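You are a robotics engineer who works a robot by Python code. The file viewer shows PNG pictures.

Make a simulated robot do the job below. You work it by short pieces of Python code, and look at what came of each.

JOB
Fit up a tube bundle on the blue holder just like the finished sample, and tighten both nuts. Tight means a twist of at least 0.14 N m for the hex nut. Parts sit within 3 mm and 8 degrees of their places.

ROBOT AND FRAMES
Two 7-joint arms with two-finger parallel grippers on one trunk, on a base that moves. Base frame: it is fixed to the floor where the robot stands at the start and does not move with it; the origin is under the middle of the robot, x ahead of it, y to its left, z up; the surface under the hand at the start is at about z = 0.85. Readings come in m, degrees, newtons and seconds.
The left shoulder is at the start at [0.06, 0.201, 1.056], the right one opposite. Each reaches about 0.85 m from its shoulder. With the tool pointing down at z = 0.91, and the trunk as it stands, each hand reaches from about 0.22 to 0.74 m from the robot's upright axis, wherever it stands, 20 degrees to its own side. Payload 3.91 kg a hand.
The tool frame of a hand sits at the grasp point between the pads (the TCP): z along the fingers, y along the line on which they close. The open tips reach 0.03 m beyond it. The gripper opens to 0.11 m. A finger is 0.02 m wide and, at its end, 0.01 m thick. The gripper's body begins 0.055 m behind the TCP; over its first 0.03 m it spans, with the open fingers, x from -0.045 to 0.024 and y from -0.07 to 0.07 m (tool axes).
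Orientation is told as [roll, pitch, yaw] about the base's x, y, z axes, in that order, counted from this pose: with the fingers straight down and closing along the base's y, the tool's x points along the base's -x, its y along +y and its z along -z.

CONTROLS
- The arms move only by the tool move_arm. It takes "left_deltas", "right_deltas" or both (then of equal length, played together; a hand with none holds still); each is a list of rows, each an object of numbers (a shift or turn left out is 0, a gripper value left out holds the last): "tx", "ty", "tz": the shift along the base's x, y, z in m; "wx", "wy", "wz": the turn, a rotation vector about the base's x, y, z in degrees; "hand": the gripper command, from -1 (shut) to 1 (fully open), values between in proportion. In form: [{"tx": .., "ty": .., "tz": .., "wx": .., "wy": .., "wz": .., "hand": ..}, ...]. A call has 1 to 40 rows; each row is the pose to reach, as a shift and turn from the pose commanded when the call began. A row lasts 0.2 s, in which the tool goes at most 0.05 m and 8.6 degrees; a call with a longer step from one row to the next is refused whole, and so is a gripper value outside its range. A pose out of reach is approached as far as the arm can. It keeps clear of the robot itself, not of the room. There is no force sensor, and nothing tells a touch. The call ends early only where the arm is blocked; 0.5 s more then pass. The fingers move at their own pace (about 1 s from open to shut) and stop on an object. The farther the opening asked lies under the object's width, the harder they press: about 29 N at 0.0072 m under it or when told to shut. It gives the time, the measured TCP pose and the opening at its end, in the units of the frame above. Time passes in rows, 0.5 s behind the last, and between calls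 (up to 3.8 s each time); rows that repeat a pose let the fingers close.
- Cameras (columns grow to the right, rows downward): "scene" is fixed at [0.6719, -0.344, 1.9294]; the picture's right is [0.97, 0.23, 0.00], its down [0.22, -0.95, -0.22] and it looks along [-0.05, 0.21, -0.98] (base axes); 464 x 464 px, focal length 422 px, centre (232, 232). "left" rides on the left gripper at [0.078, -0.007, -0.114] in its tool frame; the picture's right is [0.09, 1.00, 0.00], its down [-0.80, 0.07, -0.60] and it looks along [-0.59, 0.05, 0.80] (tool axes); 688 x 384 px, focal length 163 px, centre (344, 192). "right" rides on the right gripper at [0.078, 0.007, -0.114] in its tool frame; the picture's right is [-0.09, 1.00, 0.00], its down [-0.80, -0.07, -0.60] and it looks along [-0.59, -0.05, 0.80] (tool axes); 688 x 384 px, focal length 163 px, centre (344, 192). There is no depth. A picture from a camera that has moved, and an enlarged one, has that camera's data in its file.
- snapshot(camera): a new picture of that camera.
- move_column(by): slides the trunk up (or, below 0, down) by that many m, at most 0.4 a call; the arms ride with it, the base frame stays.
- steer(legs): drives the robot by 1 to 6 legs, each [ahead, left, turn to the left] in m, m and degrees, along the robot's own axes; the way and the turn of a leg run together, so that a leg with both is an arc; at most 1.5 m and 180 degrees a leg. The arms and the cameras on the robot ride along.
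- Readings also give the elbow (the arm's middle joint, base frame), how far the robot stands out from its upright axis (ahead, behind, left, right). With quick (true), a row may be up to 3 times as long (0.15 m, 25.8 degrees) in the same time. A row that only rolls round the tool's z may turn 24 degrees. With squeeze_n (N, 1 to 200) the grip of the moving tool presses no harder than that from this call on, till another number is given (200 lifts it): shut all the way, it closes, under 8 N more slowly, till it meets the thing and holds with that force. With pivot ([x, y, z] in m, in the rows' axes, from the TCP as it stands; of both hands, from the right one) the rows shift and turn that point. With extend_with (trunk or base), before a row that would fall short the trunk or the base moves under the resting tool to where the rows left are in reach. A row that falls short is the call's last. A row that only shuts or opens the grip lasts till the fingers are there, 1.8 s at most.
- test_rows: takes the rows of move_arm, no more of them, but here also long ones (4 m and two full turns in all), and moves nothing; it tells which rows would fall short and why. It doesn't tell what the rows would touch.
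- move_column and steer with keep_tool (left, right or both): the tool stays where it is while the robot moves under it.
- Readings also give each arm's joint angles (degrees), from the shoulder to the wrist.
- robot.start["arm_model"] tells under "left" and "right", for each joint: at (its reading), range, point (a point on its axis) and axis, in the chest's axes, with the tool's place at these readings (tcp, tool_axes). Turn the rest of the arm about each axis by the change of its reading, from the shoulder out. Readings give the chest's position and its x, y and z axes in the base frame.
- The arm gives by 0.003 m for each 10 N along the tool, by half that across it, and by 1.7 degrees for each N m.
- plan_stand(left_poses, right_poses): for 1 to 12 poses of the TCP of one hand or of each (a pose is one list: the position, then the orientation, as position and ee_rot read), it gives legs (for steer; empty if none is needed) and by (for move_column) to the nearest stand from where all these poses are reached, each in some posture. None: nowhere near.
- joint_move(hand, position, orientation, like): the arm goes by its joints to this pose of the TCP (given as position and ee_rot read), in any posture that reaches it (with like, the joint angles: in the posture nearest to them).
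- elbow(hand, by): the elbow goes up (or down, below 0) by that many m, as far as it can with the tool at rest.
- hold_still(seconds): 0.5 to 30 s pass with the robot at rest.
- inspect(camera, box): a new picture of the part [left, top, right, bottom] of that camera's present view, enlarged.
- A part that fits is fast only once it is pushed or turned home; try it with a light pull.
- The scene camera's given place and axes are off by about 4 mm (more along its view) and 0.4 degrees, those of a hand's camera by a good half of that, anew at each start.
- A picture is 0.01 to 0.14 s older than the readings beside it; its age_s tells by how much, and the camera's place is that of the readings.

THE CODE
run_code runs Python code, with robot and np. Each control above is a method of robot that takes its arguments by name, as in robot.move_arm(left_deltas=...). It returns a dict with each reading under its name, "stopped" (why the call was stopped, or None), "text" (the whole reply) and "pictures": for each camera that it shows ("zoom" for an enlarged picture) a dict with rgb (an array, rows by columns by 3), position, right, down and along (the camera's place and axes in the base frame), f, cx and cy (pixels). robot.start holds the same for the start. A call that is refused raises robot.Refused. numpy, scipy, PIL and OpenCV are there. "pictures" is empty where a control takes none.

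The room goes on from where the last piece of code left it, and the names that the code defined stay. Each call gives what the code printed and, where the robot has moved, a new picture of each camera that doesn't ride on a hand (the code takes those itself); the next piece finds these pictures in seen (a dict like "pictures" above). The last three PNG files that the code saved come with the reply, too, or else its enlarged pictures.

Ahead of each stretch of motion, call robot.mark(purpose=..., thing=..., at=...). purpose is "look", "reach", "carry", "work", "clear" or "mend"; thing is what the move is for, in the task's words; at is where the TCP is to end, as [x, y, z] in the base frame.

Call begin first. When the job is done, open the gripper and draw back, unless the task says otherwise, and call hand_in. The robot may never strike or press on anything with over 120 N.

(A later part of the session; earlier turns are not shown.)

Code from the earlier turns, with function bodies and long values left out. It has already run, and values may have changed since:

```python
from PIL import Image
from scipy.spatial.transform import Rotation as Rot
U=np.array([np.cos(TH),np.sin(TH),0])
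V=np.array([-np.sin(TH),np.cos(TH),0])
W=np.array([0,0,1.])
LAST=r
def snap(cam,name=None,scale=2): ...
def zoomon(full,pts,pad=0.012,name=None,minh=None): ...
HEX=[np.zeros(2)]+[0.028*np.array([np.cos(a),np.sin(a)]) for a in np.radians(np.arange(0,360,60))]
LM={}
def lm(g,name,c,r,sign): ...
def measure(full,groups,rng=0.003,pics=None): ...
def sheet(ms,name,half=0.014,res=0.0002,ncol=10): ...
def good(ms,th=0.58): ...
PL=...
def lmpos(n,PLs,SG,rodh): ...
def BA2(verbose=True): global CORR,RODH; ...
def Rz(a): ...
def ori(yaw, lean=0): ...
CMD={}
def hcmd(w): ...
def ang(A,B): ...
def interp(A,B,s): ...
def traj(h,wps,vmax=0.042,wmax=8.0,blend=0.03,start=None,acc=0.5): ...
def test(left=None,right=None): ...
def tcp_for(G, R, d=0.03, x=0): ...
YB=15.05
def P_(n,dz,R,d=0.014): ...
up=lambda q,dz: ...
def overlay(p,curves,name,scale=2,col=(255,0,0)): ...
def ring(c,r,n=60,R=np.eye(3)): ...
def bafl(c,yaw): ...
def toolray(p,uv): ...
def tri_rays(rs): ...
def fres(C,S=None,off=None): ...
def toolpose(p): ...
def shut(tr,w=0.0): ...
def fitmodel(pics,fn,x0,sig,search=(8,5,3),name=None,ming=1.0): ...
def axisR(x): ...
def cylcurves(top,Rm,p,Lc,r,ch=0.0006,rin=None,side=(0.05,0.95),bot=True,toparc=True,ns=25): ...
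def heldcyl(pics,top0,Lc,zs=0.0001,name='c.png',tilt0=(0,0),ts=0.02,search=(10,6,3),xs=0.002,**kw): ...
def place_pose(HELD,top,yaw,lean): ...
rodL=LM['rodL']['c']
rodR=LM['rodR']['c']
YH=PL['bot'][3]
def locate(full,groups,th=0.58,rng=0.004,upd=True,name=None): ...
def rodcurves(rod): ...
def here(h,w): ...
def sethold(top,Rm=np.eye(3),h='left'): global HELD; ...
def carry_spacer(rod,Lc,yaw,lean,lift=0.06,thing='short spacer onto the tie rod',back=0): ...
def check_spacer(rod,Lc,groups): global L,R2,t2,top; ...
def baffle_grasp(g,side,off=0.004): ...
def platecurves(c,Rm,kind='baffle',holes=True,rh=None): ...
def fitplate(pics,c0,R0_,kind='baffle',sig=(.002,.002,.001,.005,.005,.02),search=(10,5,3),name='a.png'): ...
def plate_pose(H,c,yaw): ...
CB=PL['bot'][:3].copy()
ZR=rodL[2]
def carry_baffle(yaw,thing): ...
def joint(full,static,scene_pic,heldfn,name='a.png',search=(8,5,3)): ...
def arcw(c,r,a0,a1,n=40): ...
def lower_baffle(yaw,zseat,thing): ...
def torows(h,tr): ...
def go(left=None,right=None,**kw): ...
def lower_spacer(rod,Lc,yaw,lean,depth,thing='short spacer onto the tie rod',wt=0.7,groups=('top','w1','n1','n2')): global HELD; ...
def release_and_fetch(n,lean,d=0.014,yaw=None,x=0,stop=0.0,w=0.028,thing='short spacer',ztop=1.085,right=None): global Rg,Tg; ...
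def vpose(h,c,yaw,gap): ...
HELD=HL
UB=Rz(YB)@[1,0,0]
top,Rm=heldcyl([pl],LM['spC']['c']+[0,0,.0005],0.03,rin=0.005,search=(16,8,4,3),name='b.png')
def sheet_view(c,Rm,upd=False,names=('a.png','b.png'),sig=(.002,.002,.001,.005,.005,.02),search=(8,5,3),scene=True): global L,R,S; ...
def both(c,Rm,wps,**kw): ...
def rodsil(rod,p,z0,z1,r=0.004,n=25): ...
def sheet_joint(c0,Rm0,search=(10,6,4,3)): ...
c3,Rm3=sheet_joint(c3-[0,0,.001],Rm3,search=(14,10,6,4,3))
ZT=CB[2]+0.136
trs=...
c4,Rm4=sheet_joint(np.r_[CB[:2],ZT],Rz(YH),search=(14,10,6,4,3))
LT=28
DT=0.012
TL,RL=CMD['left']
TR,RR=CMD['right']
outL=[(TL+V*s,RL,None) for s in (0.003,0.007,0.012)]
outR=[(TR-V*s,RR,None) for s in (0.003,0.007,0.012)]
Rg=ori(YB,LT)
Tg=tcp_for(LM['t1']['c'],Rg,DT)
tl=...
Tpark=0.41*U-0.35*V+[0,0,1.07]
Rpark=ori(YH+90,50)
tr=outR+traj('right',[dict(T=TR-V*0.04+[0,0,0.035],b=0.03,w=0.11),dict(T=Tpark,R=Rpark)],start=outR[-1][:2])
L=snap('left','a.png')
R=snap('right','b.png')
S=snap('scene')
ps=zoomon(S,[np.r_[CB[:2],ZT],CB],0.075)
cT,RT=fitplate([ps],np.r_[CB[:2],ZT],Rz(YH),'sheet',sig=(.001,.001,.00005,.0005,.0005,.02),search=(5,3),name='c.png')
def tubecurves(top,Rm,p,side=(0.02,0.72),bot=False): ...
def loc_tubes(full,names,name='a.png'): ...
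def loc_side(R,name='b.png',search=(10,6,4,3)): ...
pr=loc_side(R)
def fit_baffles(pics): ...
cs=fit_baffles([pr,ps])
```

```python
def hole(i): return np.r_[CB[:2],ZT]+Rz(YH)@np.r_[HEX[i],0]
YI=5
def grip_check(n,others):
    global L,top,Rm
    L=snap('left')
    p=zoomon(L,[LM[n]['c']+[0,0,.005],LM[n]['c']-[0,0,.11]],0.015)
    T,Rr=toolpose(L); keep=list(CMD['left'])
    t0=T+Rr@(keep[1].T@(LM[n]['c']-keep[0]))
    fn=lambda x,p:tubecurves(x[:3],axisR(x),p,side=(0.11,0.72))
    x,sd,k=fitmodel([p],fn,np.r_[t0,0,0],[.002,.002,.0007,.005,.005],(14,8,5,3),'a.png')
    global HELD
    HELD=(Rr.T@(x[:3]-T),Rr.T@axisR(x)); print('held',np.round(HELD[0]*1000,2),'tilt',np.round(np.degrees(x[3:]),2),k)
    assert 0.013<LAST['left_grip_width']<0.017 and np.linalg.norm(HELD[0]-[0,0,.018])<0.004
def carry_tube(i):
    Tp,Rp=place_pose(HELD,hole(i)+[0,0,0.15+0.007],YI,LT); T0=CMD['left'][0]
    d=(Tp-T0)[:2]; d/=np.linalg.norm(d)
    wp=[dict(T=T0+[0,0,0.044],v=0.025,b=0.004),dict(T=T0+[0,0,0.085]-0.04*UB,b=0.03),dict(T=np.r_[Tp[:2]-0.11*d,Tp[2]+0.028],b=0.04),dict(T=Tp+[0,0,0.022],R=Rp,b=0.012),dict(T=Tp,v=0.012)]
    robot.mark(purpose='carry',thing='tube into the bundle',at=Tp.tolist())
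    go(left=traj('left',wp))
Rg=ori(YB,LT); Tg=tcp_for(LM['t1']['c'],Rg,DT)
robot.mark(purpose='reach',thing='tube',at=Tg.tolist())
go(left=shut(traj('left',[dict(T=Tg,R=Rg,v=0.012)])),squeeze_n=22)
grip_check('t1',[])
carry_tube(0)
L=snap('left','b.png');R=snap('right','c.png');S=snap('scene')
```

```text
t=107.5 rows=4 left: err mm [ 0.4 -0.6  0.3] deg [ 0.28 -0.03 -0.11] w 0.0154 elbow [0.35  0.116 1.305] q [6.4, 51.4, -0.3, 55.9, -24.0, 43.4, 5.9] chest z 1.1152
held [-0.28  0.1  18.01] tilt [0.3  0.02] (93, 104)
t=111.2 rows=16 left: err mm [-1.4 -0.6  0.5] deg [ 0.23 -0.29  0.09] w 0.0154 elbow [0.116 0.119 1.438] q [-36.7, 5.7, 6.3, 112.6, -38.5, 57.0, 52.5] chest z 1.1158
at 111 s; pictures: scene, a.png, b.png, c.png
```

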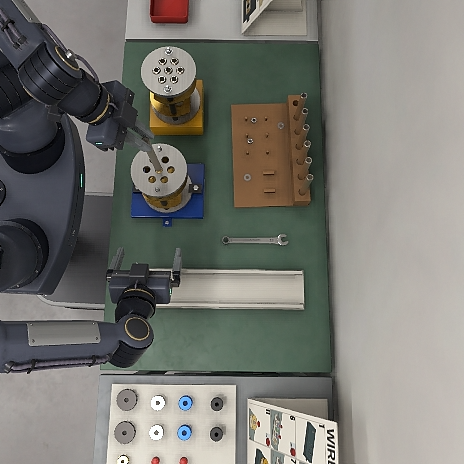

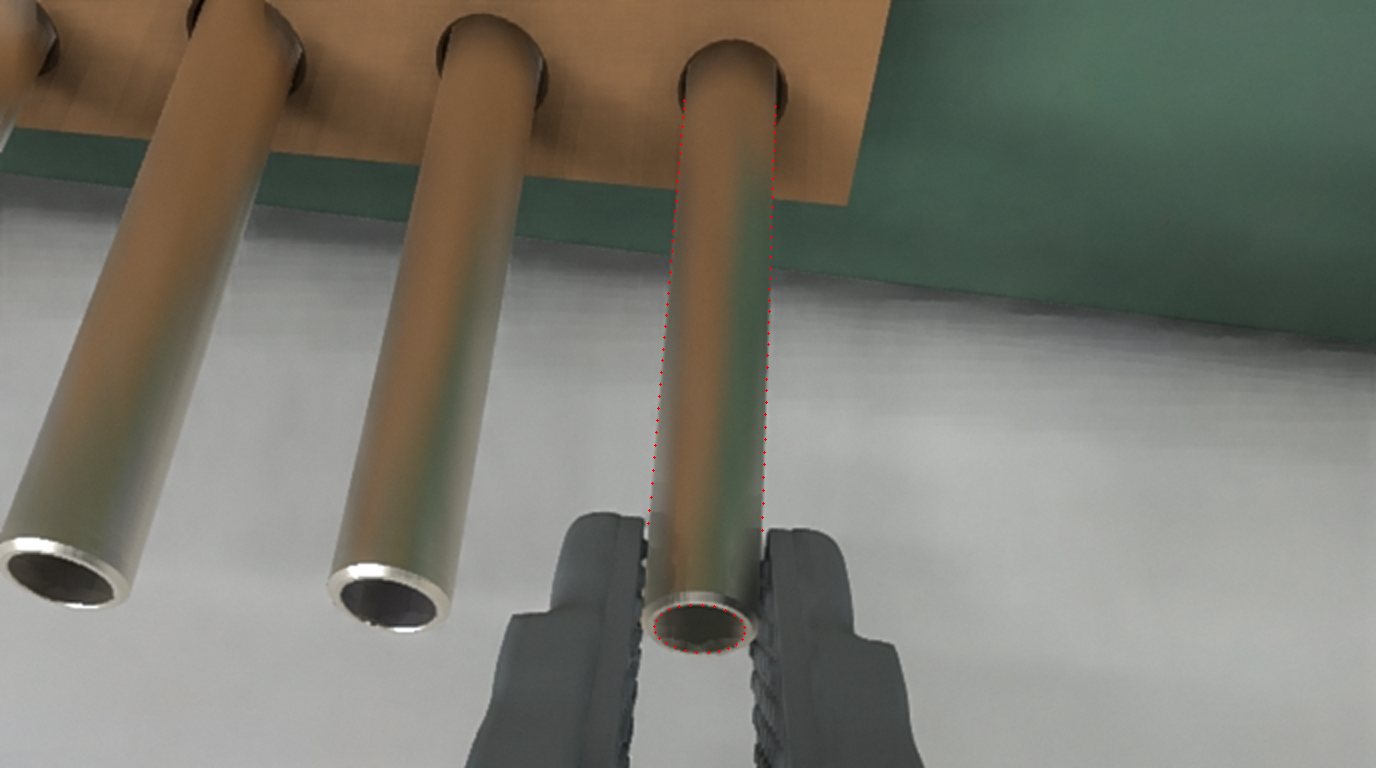

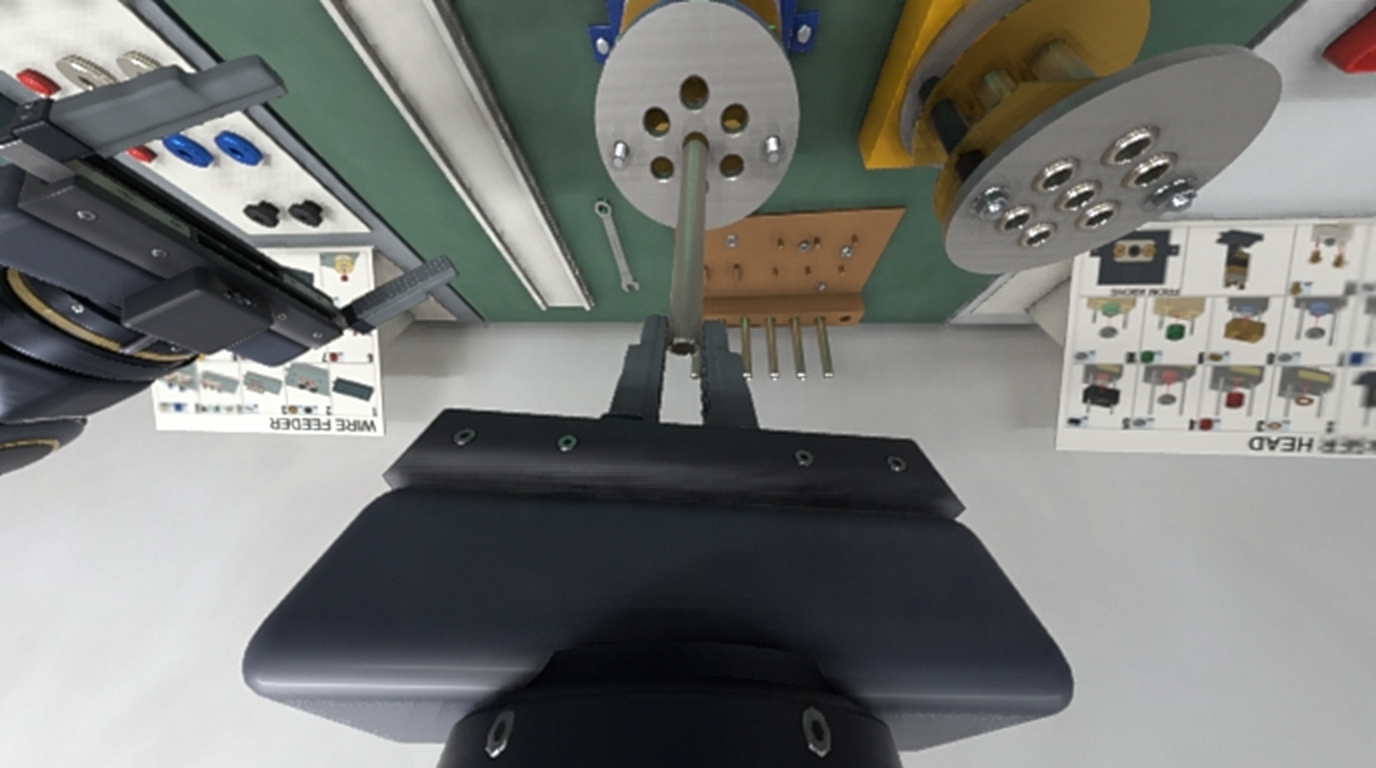

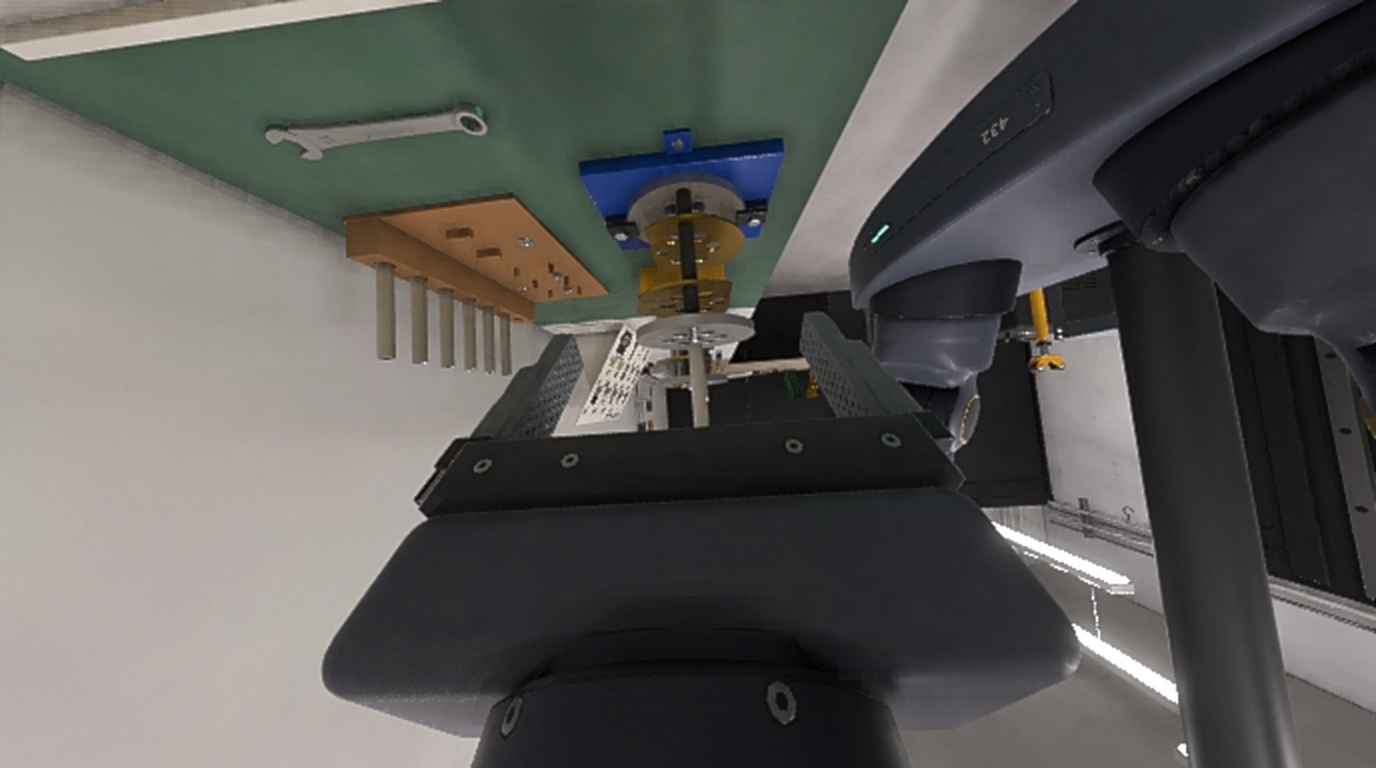

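```python
def collage(names,out):
    ims=[np.array(Image.open(n)) for n in names]; Hh=max(i.shape[0] for i in ims)
    Image.fromarray(np.hstack([np.pad(i,((0,Hh-i.shape[0]),(0,0),(0,0))) for i in ims])).save(out)
    import os
    for n in names: os.remove(n)
FILLED=[]
def loc_top(full,name=None,search=(14,8,5,3),upd=True):
    p=zoomon(full,ring(cT,0.065),0.003); cs=platecurves(cT,RT,'sheet')
    cs=[cs[0]]+[cs[1+i] for i in range(7) if i not in FILLED]+[ring(r,0.003,16) for r in RODFREE]
    st=[(p,cs)]; q=zoomon(full,ring(PL['smp'][:3],0.065),0.003)
    if q is not None: st.append((q,[ring(PL['smp'][:3],0.065,80)]))
    keep=list(CMD[full['cam']]); joint(full,st,None,None,name=None,search=search)
    if name: overlay(p,cs,name)
    if not upd: CMD[full['cam']]=keep
RODFREE=[rodL,rodR]
def check_tube(i):
    global L,R,S,HELD,ttop,tR
    L=snap('left');R=snap('right');S=snap('scene'); loc_top(L); loc_side(R,name=None)
    T,Rr=CMD['left']; top=T+Rr@HELD[0]; Rm=Rr@HELD[1]; bot=top-0.15*Rm[:,2]
    pl=zoomon(L,[top,bot],0.015); ps=zoomon(S,[top,bot],0.015); pr=zoomon(R,[bot,bot+[0,0,.06]],0.015)
    def fn(x,p):
        if p['cam']=='left': return tubecurves(x[:3],axisR(x),p,side=(0.12,0.99),bot=True)
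        if p['cam']=='scene': return tubecurves(x[:3],axisR(x),p,side=(0.2,0.99),bot=True)[:3]
        return tubecurves(x[:3],axisR(x),p,side=(0.55,0.99),bot=True)[:3]
    x0=np.r_[top,Rot.from_matrix(Rm).as_rotvec()[:2]*0]; v=np.cross(W,Rm[:,2]); x0[3:]=v[:2]
    x,sd,k=fitmodel([pl,ps,pr],fn,x0,[.001,.001,.001,.01,.01],(10,6,4,3))
    for p,n in ((pl,'x1.png'),(ps,'x2.png'),(pr,'x3.png')): overlay(p,fn(x,p),n,scale=1)
    collage(['x1.png','x2.png','x3.png'],'a.png')
    ttop=x[:3];tR=axisR(x); b2=ttop-0.15*tR[:,2]
    print('pred bot-hole',np.round((bot-hole(i))*1000,2),'fit',np.round((b2-hole(i))*1000,2),'top shift',np.round((ttop-top)*1000,2),'tilt',np.round(np.degrees(x[3:]),2),'sd',np.round(sd[:3]*1000,2),k)
    HELD=(Rr.T@(ttop-T),Rr.T@tR)
check_tube(0)
```

```text
joint: tool-cmd [-0.13 -0.31 -0.68] sd [0.12 0.16 0.12] (296, 392)
joint: tool-cmd [-0.16 -1.4   1.73] sd [0.31 0.23 0.26] (187, 200)
pred bot-hole [0.61 0.16 6.36] fit [0.35 0.19 6.55] top shift [-0.37 -0.16  0.19] tilt [ 0.23 -0.3 ] sd [0.09 0.06 0.07] (284, 354)
at 111 s; pictures: a.png
```

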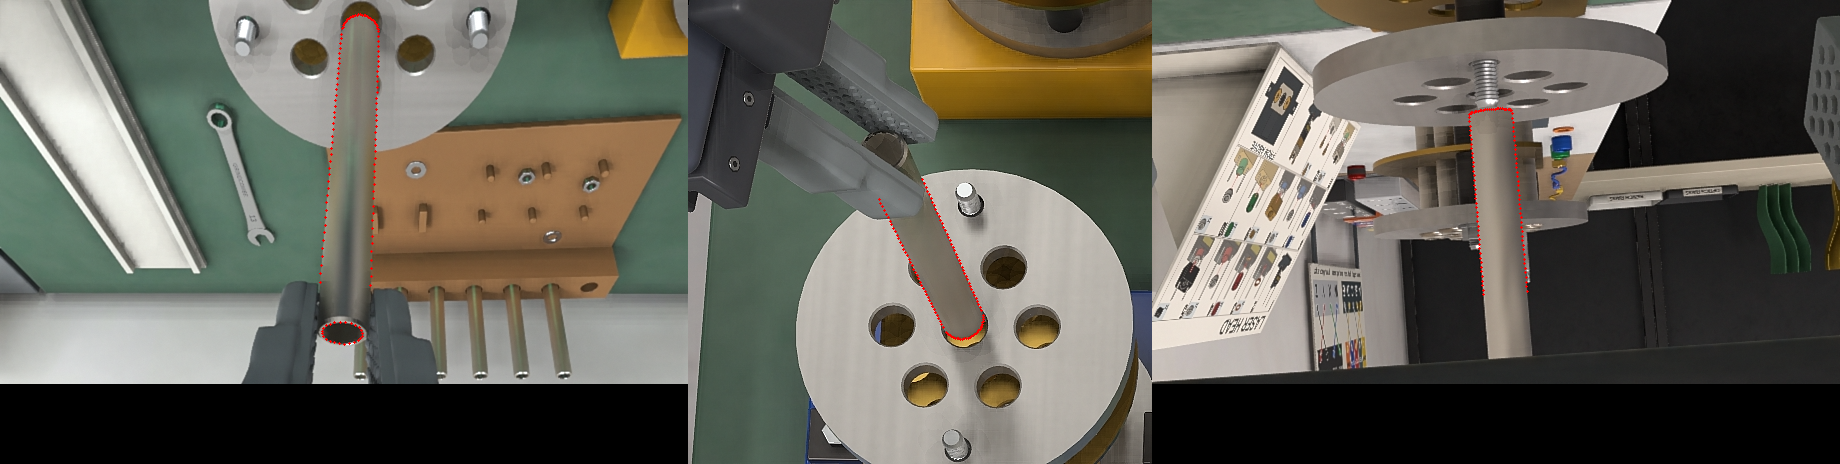

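```python
def insert_tube(i):
    global L,R
    Tp,Rp=place_pose(HELD,hole(i)+[0,0,0.15+0.0015],YI,LT); hrel=0.023 if abs(HEX[i][1])<1e-3 else 0.0265
    Te=Tp-[0,0,0.1515-hrel]
    robot.mark(purpose='carry',thing='tube into the bundle',at=Te.tolist())
    go(left=traj('left',[dict(T=Tp,R=Rp,v=0.004,b=0),dict(T=Tp-[0,0,0.007],v=0.005,b=0),dict(T=Te,v=0.014)]))
    L=snap('left');R=snap('right'); loc_top(L,upd=False); loc_side(R,name=None)
    T,Rr=toolpose(L); top=T+Rr@HELD[0]; print('top-hole',np.round((top-hole(i))*1000,2))
    pl=zoomon(L,[top+[0,0,.01],hole(i)],0.03); overlay(pl,tubecurves(top,Rr@HELD[1],pl,side=(0.1,0.15)),'x1.png',1)
    pr=zoomon(R,[CB-0.03*V,top+[0,0,.01]],0.01); overlay(pr,tubecurves(top,Rr@HELD[1],pr,side=(0.1,0.99),bot=True),'x2.png',1)
    collage(['x1.png','x2.png'],'b.png')
insert_tube(0)
```

```text
t=114.0 rows=12 left: err mm [ 0.9 -1.   1.1] deg [0.18 0.16 0.05] w 0.0154 elbow [0.168 0.072 1.44 ] q [-36.0, 18.2, -0.5, 127.5, -59.0, 34.2, 75.1] chest z 1.1158
joint: tool-cmd [ 0.5  -0.45 -0.07] sd [0.1  0.1  0.05] (264, 392)
joint: tool-cmd [ 0.01 -1.35  1.78] sd [0.31 0.23 0.26] (183, 200)
top-hole [ 0.43 -0.38 22.9 ]
at 114 s; pictures: scene, b.png
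```

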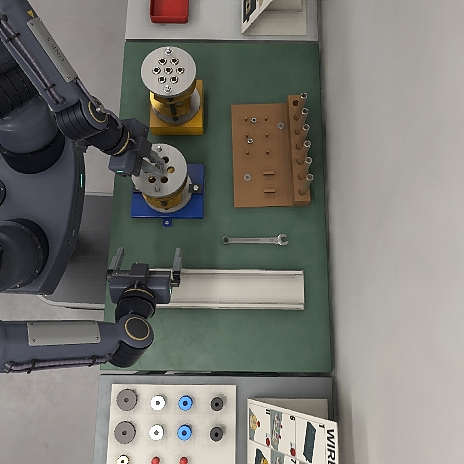

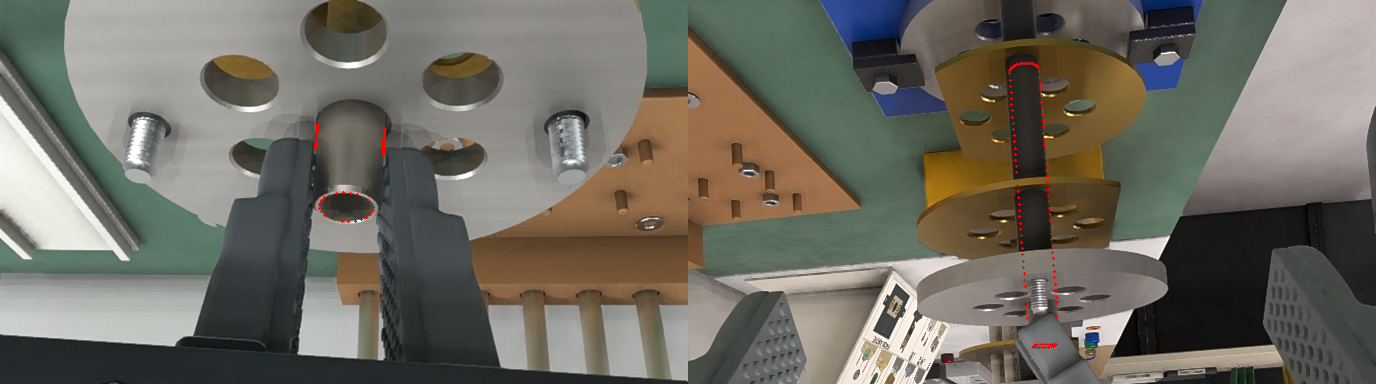

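```python
def release_tube(i):
    global L,R
    robot.mark(purpose='clear',thing='tube in the bundle',at=CMD['left'][0].tolist())
    go(left=here('left',0.026)); FILLED.append(i)
    L=snap('left'); loc_top(L,upd=False)
    pl=zoomon(L,[hole(i)+[0,0,.02],hole(i)],0.02)
    best=None
    for z in (0.004,0.009,0.014,0.019):
        fn=lambda x,p:[ring(x,0.0061,30),arcw(x-[0,0,.0007],0.008,YI+110,YI+250,24)]
        x,sd,k=fitmodel([pl],fn,hole(i)+[0,0,z],[.0002,.0002,.002],(8,5,3))
        if best is None or k[0]>best[1][0]: best=(x,k)
    x,k=best; overlay(pl,fn(x,pl),'c.png',1); print('tube stands out mm',round((x[2]-ZT)*1000,2),k)
    return x[2]-ZT
release_tube(0)
```

```text
t=114.8 rows=1 left: err mm [1.9 0.4 1.1] deg [ 0.17  0.26 -0.45] w 0.0265 elbow [0.167 0.073 1.439] q [-35.7, 18.1, -0.3, 127.3, -58.5, 34.1, 74.0] chest z 1.1158
joint: tool-cmd [ 0.89 -1.1   0.47] sd [0.1  0.1  0.05] (238, 372)
tube stands out mm 3.92 (47, 54)
at 115 s; pictures: scene, c.png
```

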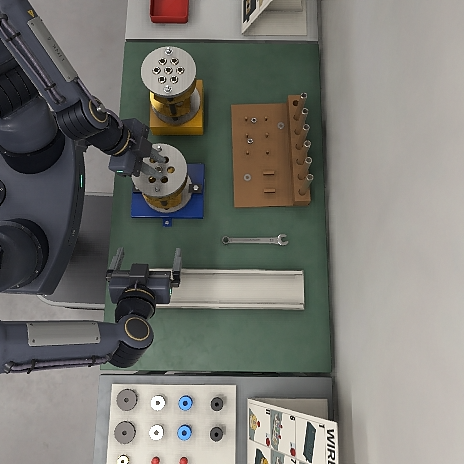

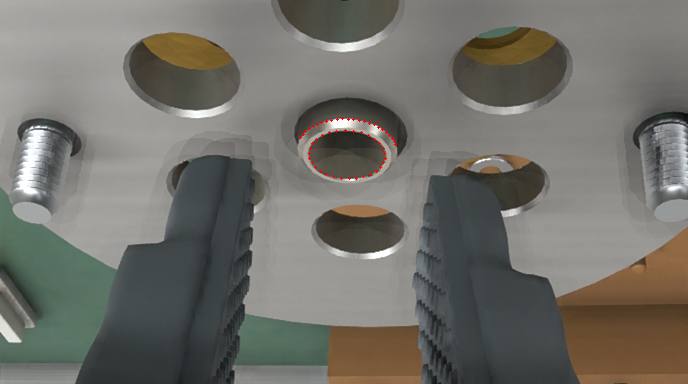

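```python
def fetch_tube(n):
    global Rg,Tg
    Rg=ori(YB,LT); Tg=tcp_for(LM[n]['c'],Rg,DT); T0=CMD['left'][0]
    robot.mark(purpose='reach',thing='tube',at=Tg.tolist())
    go(left=shut(traj('left',[dict(T=T0+[0,0,0.032],b=0.015),dict(T=Tg+[0,0,0.045]-0.005*UB,R=Rg,b=0.02),dict(T=Tg,v=0.014)])),squeeze_n=22)
    grip_check(n,[])
fetch_tube('t2'); carry_tube(2); check_tube(2)
```

```text
t=118.9 rows=15 left: err mm [ 0.8 -0.1  0.9] deg [-0.25  0.24 -0.14] w 0.0156 elbow [0.354 0.105 1.302] q [4.1, 52.6, 3.1, 56.1, -29.8, 44.7, 12.8] chest z 1.1163
held [ 0.29  0.09 17.98] tilt [ 0.21 -0.06] (99, 104)
t=122.3 rows=15 left: err mm [ 1.7 -0.3 -0. ] deg [ 0.23  0.12 -0.05] w 0.0155 elbow [0.112 0.128 1.435] q [-26.9, 4.6, 11.1, 111.7, -37.0, 56.3, 46.3] chest z 1.1165
joint: tool-cmd [ 0.53 -0.51 -0.07] sd [0.14 0.15 0.13] (275, 372)
joint: tool-cmd [-0.1  -1.46  1.78] sd [0.31 0.23 0.26] (190, 200)
pred bot-hole [0.05 0.18 6.92] fit [-0.01 -0.04  7.17] top shift [-0.31 -0.15  0.26] tilt [0.21 0.07] sd [0.09 0.06 0.06] (302, 354)
at 122 s; pictures: scene, a.png
```

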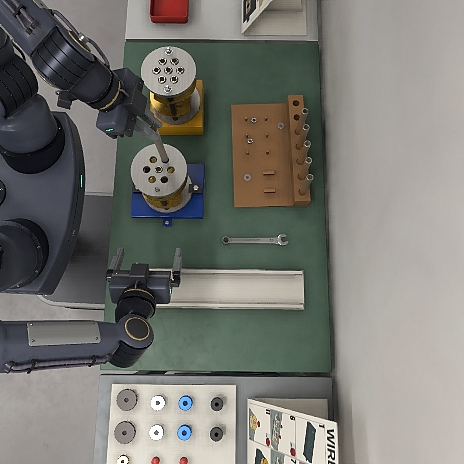

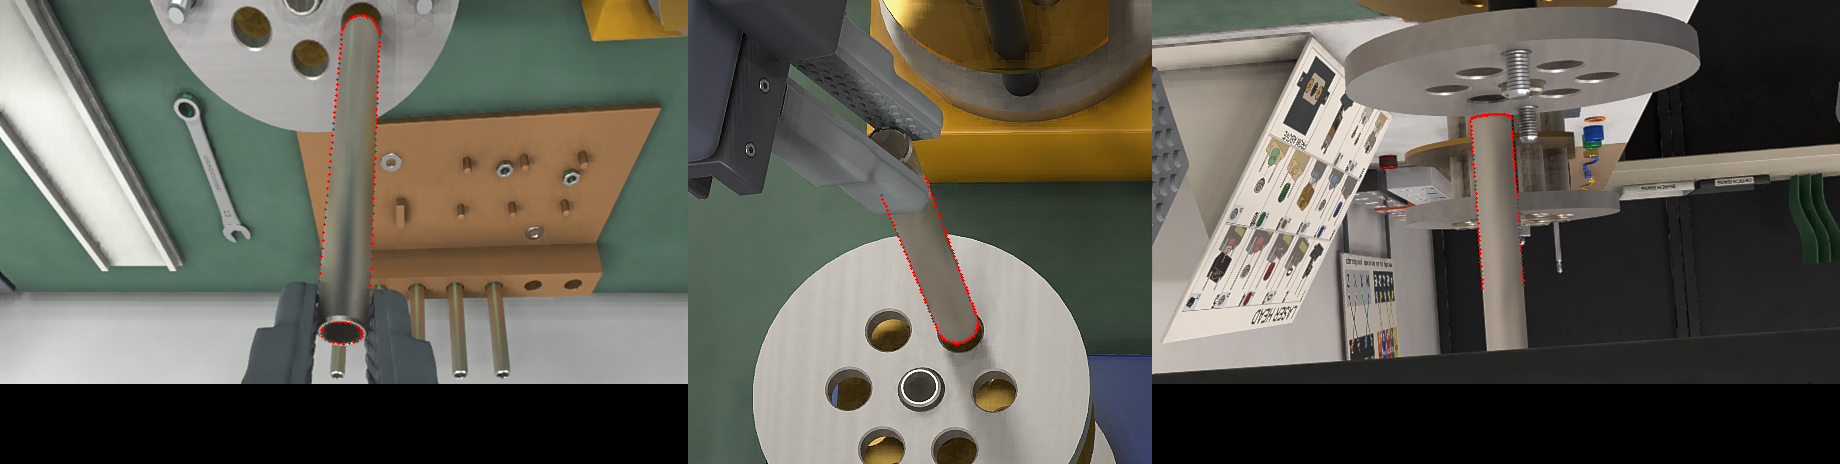

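```python
def tube_ok(i):
    T,Rr=toolpose(L); top=T+Rr@HELD[0]; pl=zoomon(L,[top],0.02)
    x,sd,k=fitmodel([pl],lambda x,p:[ring(x,0.0061,30),arcw(x-[0,0,.0007],0.008,YI+110,YI+250,24)],top,[.0002,.0002,.002],(8,5,3))
    print('slip mm',round((x[2]-top[2])*1000,2),k); assert k[0]>30 and abs(x[2]-top[2])<0.0015 and abs(top[2]-ZT-0.025)<0.005
def finish_tube(i):
    insert_tube(i); tube_ok(i); s=release_tube(i); assert s<0.0055
finish_tube(2)
fetch_tube('t3'); carry_tube(3); check_tube(3)
```

```text
t=125.0 rows=12 left: err mm [ 0.8 -0.   0.1] deg [-0.15 -0.01  0.07] w 0.0155 elbow [0.167 0.095 1.437] q [-26.0, 15.8, 4.2, 126.8, -57.6, 33.7, 67.8] chest z 1.1165
joint: tool-cmd [ 0.37 -0.12  0.58] sd [0.09 0.1  0.05] (263, 372)
joint: tool-cmd [-0.27 -1.47  1.76] sd [0.31 0.23 0.26] (188, 200)
top-hole [ 0.34 -0.17 27.06]
slip mm -0.1 (38, 54)
t=126.0 rows=1 left: err mm [ 0.9 -0.8  2. ] deg [-0.17  0.19 -0.43] w 0.0262 elbow [0.169 0.094 1.434] q [-25.8, 15.7, 4.4, 126.8, -57.2, 33.6, 66.9] chest z 1.1165
joint: tool-cmd [ 0.52 -0.59  1.15] sd [0.1  0.1  0.05] (246, 352)
tube stands out mm 3.73 (47, 54)
t=130.0 rows=14 left: err mm [ 0.9 -0.   0.6] deg [-0.14 -0.14 -0.24] w 0.0155 elbow [0.359 0.093 1.301] q [1.8, 53.9, 6.6, 56.5, -36.4, 45.6, 20.4] chest z 1.1156
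held [ 0.13  0.11 18.06] tilt [ 0.02 -0.1 ] (100, 104)
t=133.4 rows=15 left: err mm [0.2 0.3 1.1] deg [-0.43  0.12 -0.23] w 0.0154 elbow [0.091 0.139 1.434] q [-24.5, 0.7, 16.4, 115.9, -36.3, 57.0, 48.7] chest z 1.1168
joint: tool-cmd [-0.04 -0.08 -0.04] sd [0.13 0.16 0.1 ] (286, 352)
joint: tool-cmd [-0.19 -1.47  1.85] sd [0.31 0.23 0.26] (191, 200)
pred bot-hole [-0.48 -1.03  6.94] fit [-1.19 -1.    7.05] top shift [-0.29 -0.13  0.11] tilt [-0.26  0.32] sd [0.09 0.06 0.06] (289, 354)
at 133 s; pictures: scene, b.png, c.png, a.png
```

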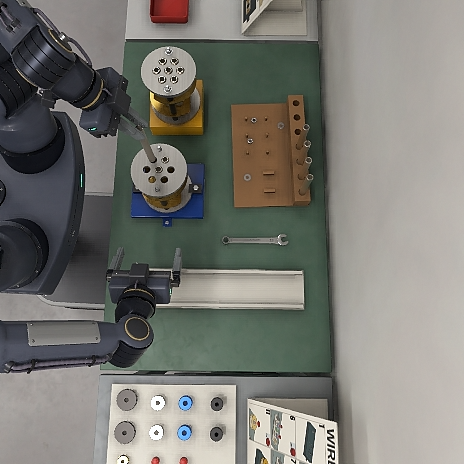

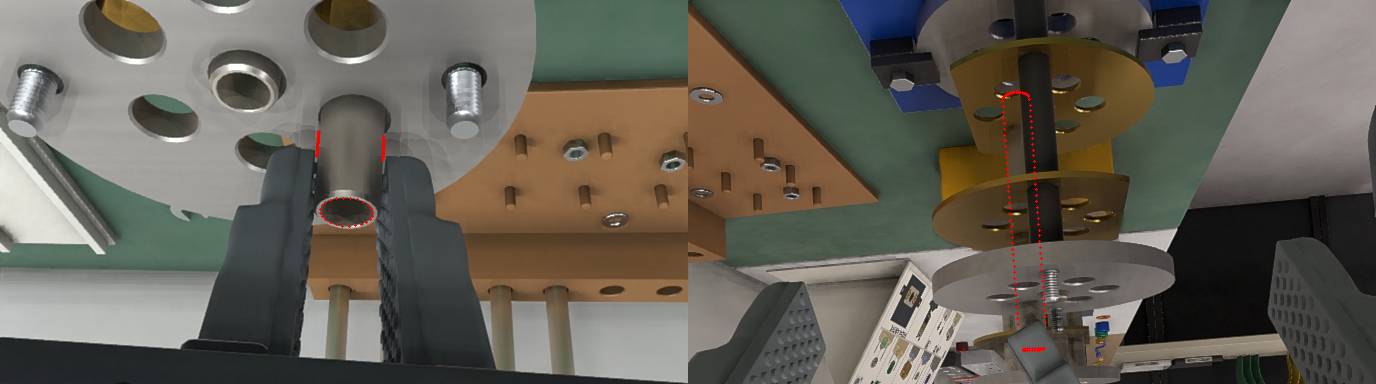

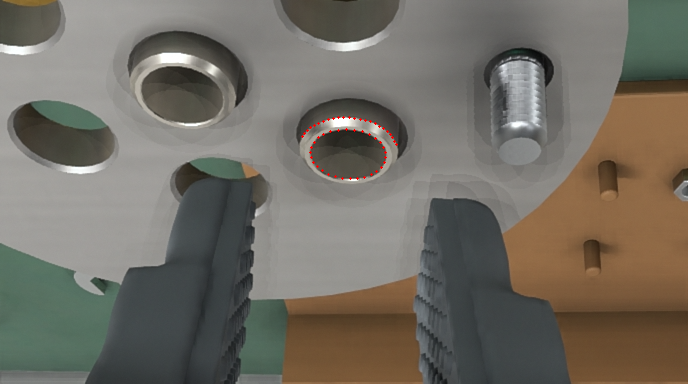

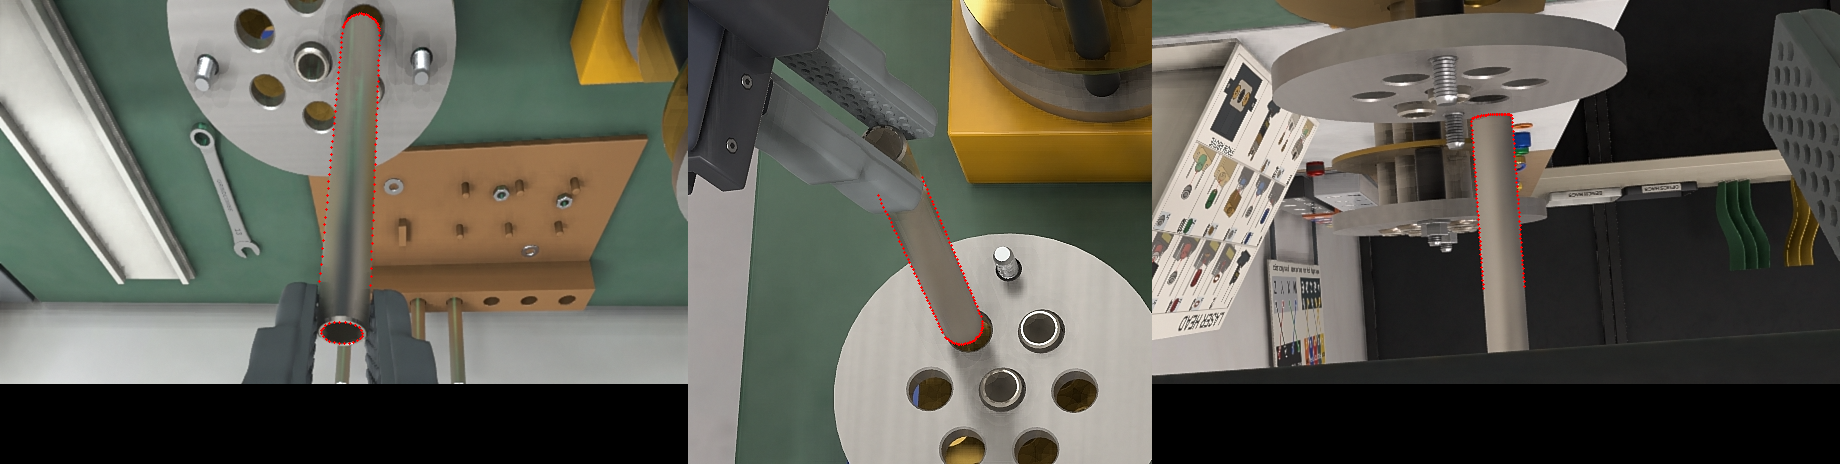

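```python
finish_tube(3)
fetch_tube('t4'); carry_tube(1); check_tube(1)
```

```text
t=136.2 rows=12 left: err mm [ 0.3 -0.3  1.2] deg [ 0.03 -0.19 -0.04] w 0.0154 elbow [0.152 0.111 1.433] q [-23.7, 12.8, 10.7, 131.9, -61.4, 35.3, 74.7] chest z 1.1168
joint: tool-cmd [-0.11 -0.21  0.53] sd [0.09 0.09 0.05] (267, 352)
joint: tool-cmd [ 0.03 -1.45  1.74] sd [0.31 0.23 0.26] (185, 200)
top-hole [-0.06 -0.25 27.05]
slip mm -0.01 (45, 54)
t=137.1 rows=1 left: err mm [ 0.3 -0.3  1.1] deg [ 0.02 -0.09 -0.14] w 0.0262 elbow [0.152 0.111 1.433] q [-23.7, 12.8, 10.6, 131.9, -61.4, 35.3, 74.7] chest z 1.1168
joint: tool-cmd [-0.24 -0.31  0.51] sd [0.09 0.09 0.05] (247, 332)
tube stands out mm 3.66 (45, 54)
t=141.6 rows=15 left: err mm [-1.5 -0.4  0.4] deg [ 0.27 -0.34  0.14] w 0.0156 elbow [0.364 0.072 1.296] q [-1.2, 55.8, 9.1, 56.1, -42.2, 47.1, 27.6] chest z 1.1157
held [-0.38  0.13 18.6 ] tilt [-0.14 -0.1 ] (100, 104)
t=144.8 rows=14 left: err mm [ 0.   0.4 -0.5] deg [ 0.22 -0.27 -0.11] w 0.0156 elbow [0.135 0.115 1.438] q [-23.3, 9.1, 17.8, 108.9, -40.9, 56.9, 51.0] chest z 1.117
joint: tool-cmd [-0.03 -0.18 -0.53] sd [0.15 0.17 0.16] (215, 332)
joint: tool-cmd [-0.06 -1.5   1.79] sd [0.31 0.23 0.26] (189, 200)
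pred bot-hole [0.44 0.31 6.5 ] fit [-0.01  0.21  6.84] top shift [-0.5  -0.14  0.34] tilt [ 0.19 -0.18] sd [0.09 0.06 0.06] (293, 354)
at 145 s; pictures: scene, b.png, c.png, a.png
```

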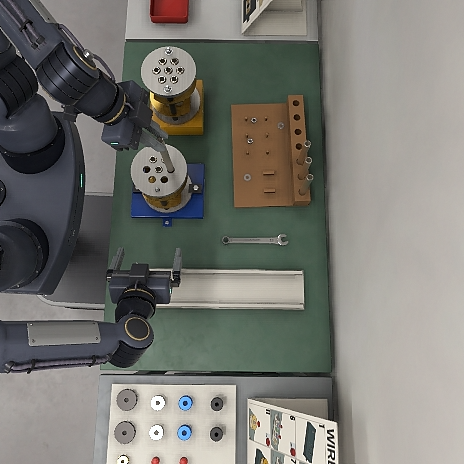

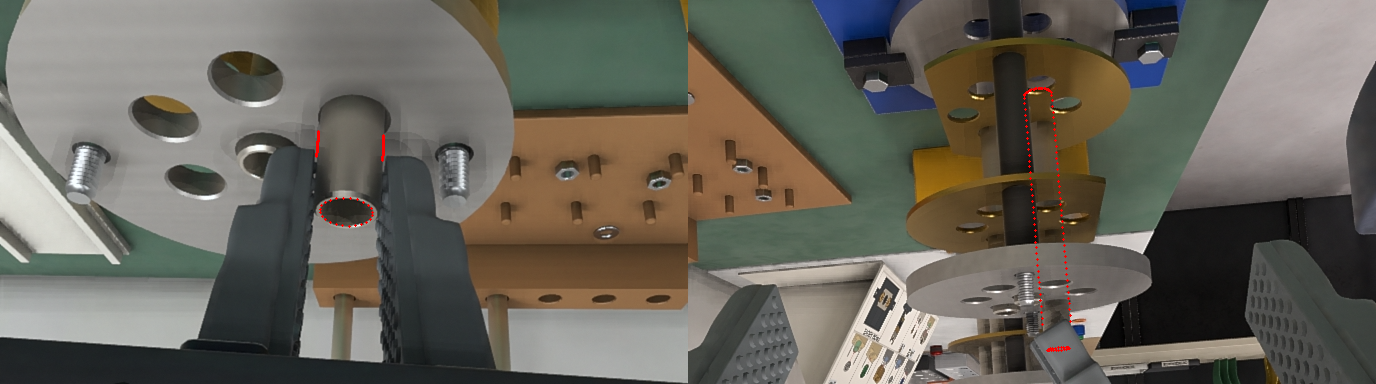

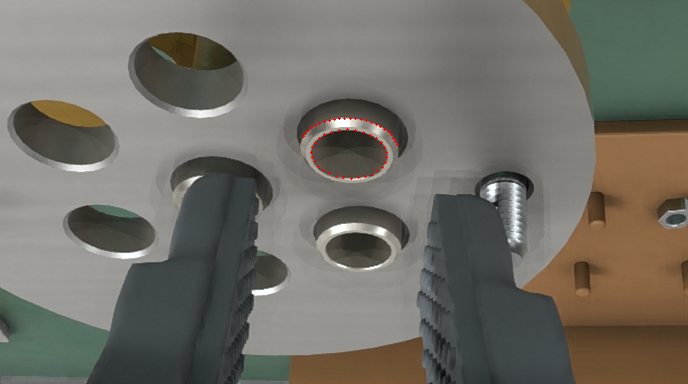

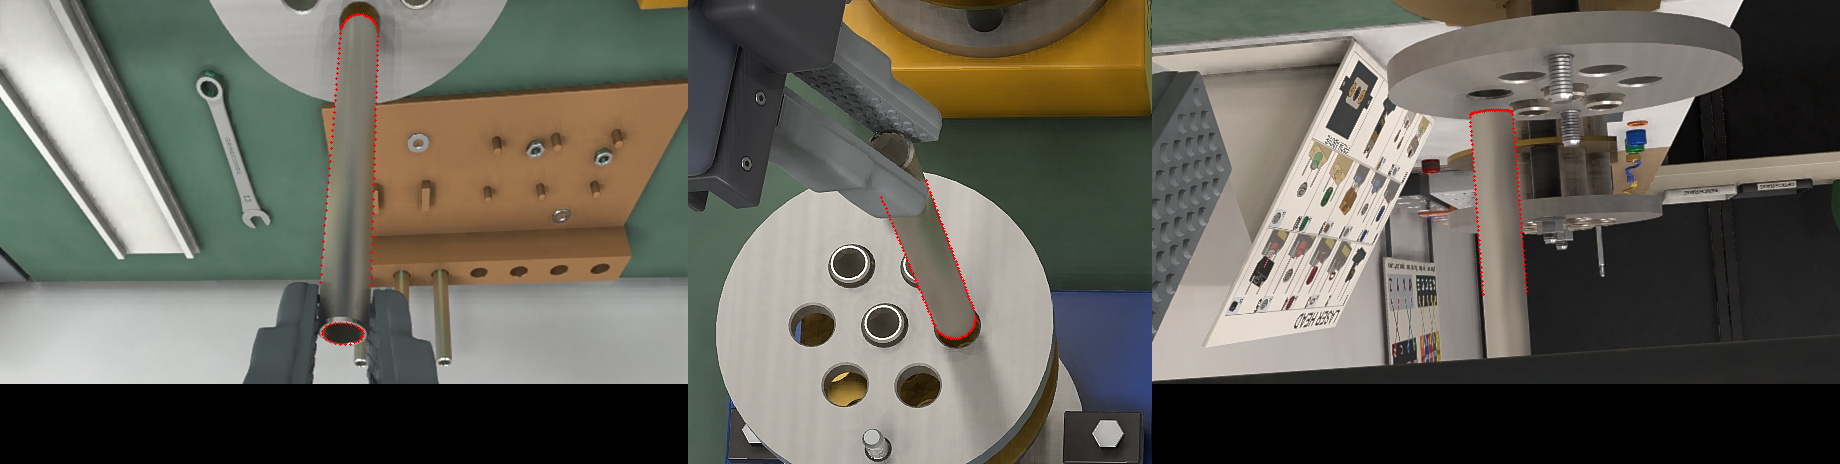

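```python
finish_tube(1)
fetch_tube('t5'); carry_tube(4); check_tube(4)
```

```text
t=147.6 rows=12 left: err mm [ 0.2 -1.1  1.1] deg [ 0.12 -0.   -0.06] w 0.0156 elbow [0.197 0.084 1.426] q [-22.0, 20.9, 12.1, 123.5, -63.6, 37.0, 74.8] chest z 1.1171
joint: tool-cmd [0.14 0.15 0.48] sd [0.12 0.11 0.05] (196, 252)
joint: tool-cmd [-0.24 -1.7   1.74] sd [0.31 0.23 0.26] (190, 200)
top-hole [ 0.2   0.17 23.52]
slip mm -0.11 (42, 54)
t=148.4 rows=1 left: err mm [ 1.7 -0.6  1.2] deg [ 0.12 -0.   -0.16] w 0.0265 elbow [0.197 0.084 1.426] q [-22.0, 20.9, 12.2, 123.3, -63.3, 37.2, 74.5] chest z 1.1171
joint: tool-cmd [ 0.54 -0.46  1.15] sd [0.12 0.11 0.05] (177, 232)
tube stands out mm 3.84 (46, 54)
t=152.6 rows=14 left: err mm [-0.5 -0.1  0.6] deg [ 0.09  0.02 -0.2 ] w 0.0155 elbow [0.372 0.053 1.286] q [-3.9, 58.9, 12.2, 53.0, -46.2, 50.2, 31.8] chest z 1.1157
held [ 0.44  0.15 18.7 ] tilt [ 0.03 -0.18] (102, 104)
t=155.9 rows=15 left: err mm [-0.9  0.6  1.2] deg [ 0.08 -0.2  -0.01] w 0.0155 elbow [0.101 0.133 1.435] q [-24.8, 2.5, 22.2, 115.5, -38.3, 59.8, 55.3] chest z 1.1161
joint: tool-cmd [-0.67  1.5   0.68] sd [0.12 0.16 0.1 ] (264, 312)
joint: tool-cmd [-0.14 -1.48  1.84] sd [0.31 0.23 0.26] (187, 200)
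pred bot-hole [-0.3   1.87  7.71] fit [-0.4   1.85  7.91] top shift [-0.26 -0.16  0.21] tilt [ 0.18 -0.19] sd [0.09 0.06 0.07] (295, 354)
at 156 s; pictures: scene, b.png, c.png, a.png
```

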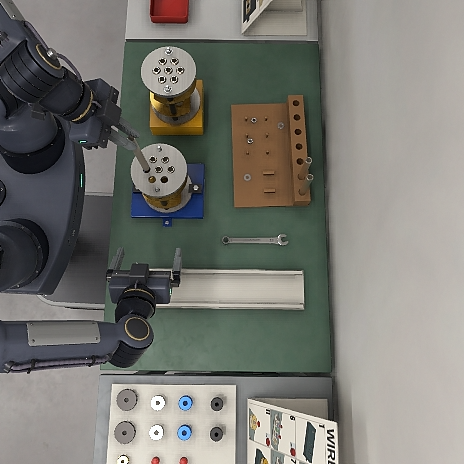

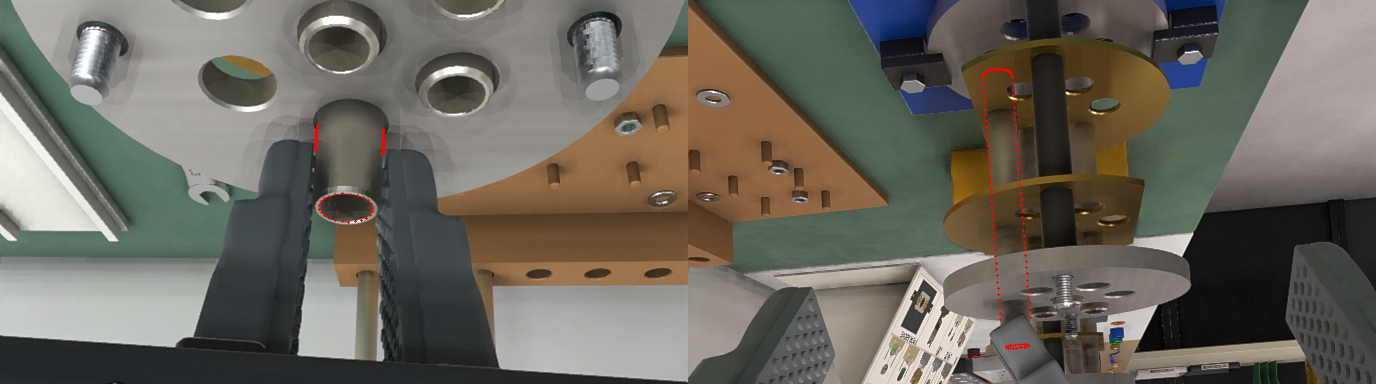

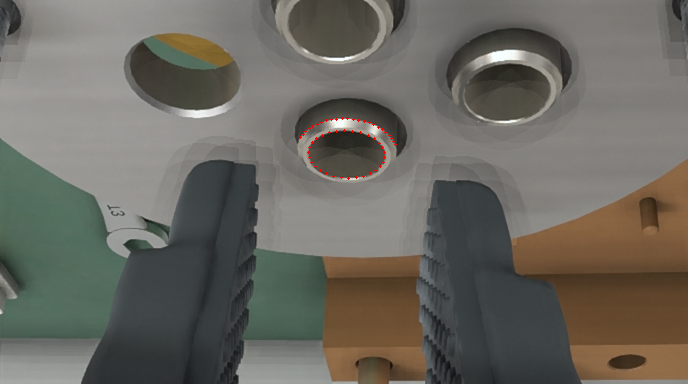

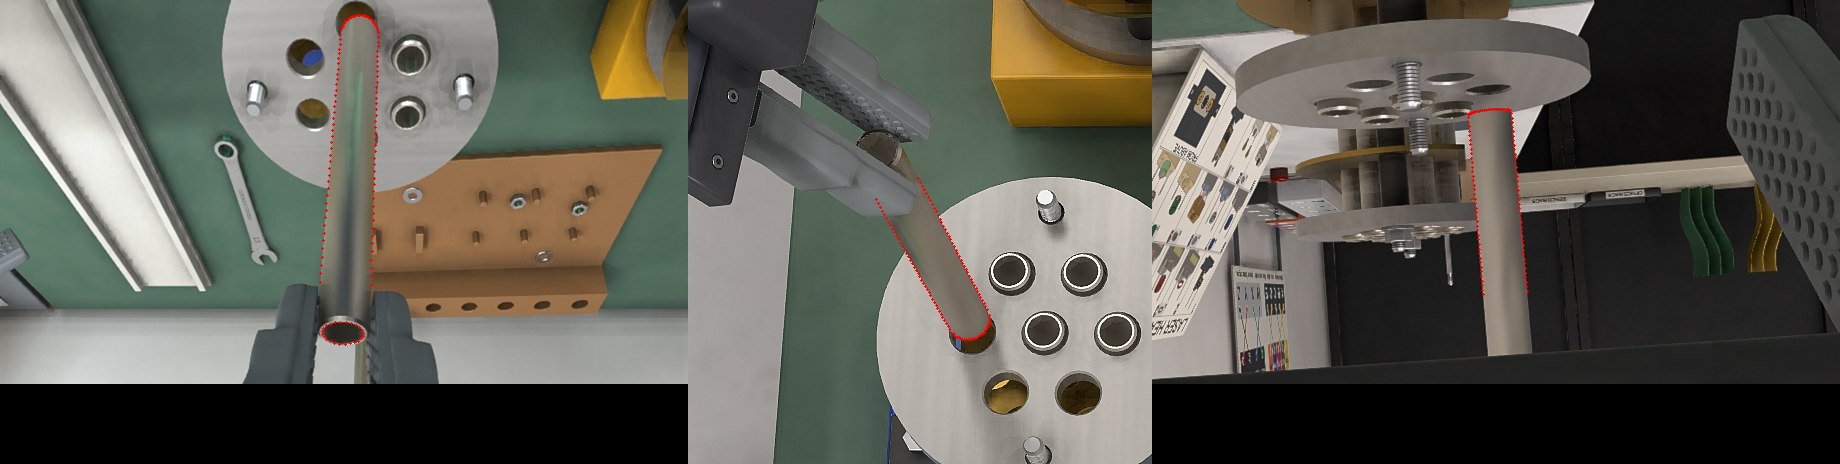

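```python
finish_tube(4)
fetch_tube('t6'); carry_tube(6); check_tube(6)
```

```text
t=158.8 rows=12 left: err mm [ 0.8 -1.2  1.1] deg [-0.05 -0.28  0.  ] w 0.0155 elbow [0.168 0.097 1.434] q [-25.3, 15.9, 15.7, 131.5, -63.2, 39.0, 82.3] chest z 1.1161
joint: tool-cmd [ 0.28 -0.38 -0.12] sd [0.1  0.09 0.06] (233, 312)
joint: tool-cmd [-0.11 -1.42  1.9 ] sd [0.31 0.23 0.26] (187, 200)
top-hole [ 0.3  -0.4  22.89]
slip mm -0.11 (43, 54)
t=159.5 rows=1 left: err mm [ 1.2 -1.6  1.5] deg [-0.05 -0.18 -0.1 ] w 0.0262 elbow [0.168 0.097 1.434] q [-25.3, 15.9, 15.8, 131.4, -63.0, 39.1, 82.1] chest z 1.1161
joint: tool-cmd [ 0.22 -1.2   0.32] sd [0.1  0.09 0.06] (210, 292)
tube stands out mm 3.95 (49, 54)
t=163.9 rows=15 left: err mm [ 2.1 -2.7  0.1] deg [ 0.2   0.26 -0.11] w 0.0155 elbow [0.38  0.033 1.272] q [-7.2, 62.8, 14.9, 48.7, -49.8, 53.6, 35.7] chest z 1.115
held [-0.31  0.06 18.13] tilt [0.51 0.06] (98, 104)
t=167.1 rows=14 left: err mm [ 0.4 -3.1  0.1] deg [ 0.04 -0.02  0.07] w 0.0154 elbow [0.148 0.111 1.44 ] q [-23.3, 11.4, 23.3, 108.2, -42.1, 59.5, 57.0] chest z 1.1169
joint: tool-cmd [-0.11 -2.6   0.2 ] sd [0.14 0.17 0.15] (214, 292)
joint: tool-cmd [-0.04 -1.61  1.78] sd [0.31 0.23 0.26] (185, 200)
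pred bot-hole [-0.08 -2.45  7.2 ] fit [-0.37 -2.48  7.5 ] top shift [-0.59 -0.19  0.3 ] tilt [ 0.11 -0.12] sd [0.09 0.06 0.06] (293, 354)
at 167 s; pictures: scene, b.png, c.png, a.png
```

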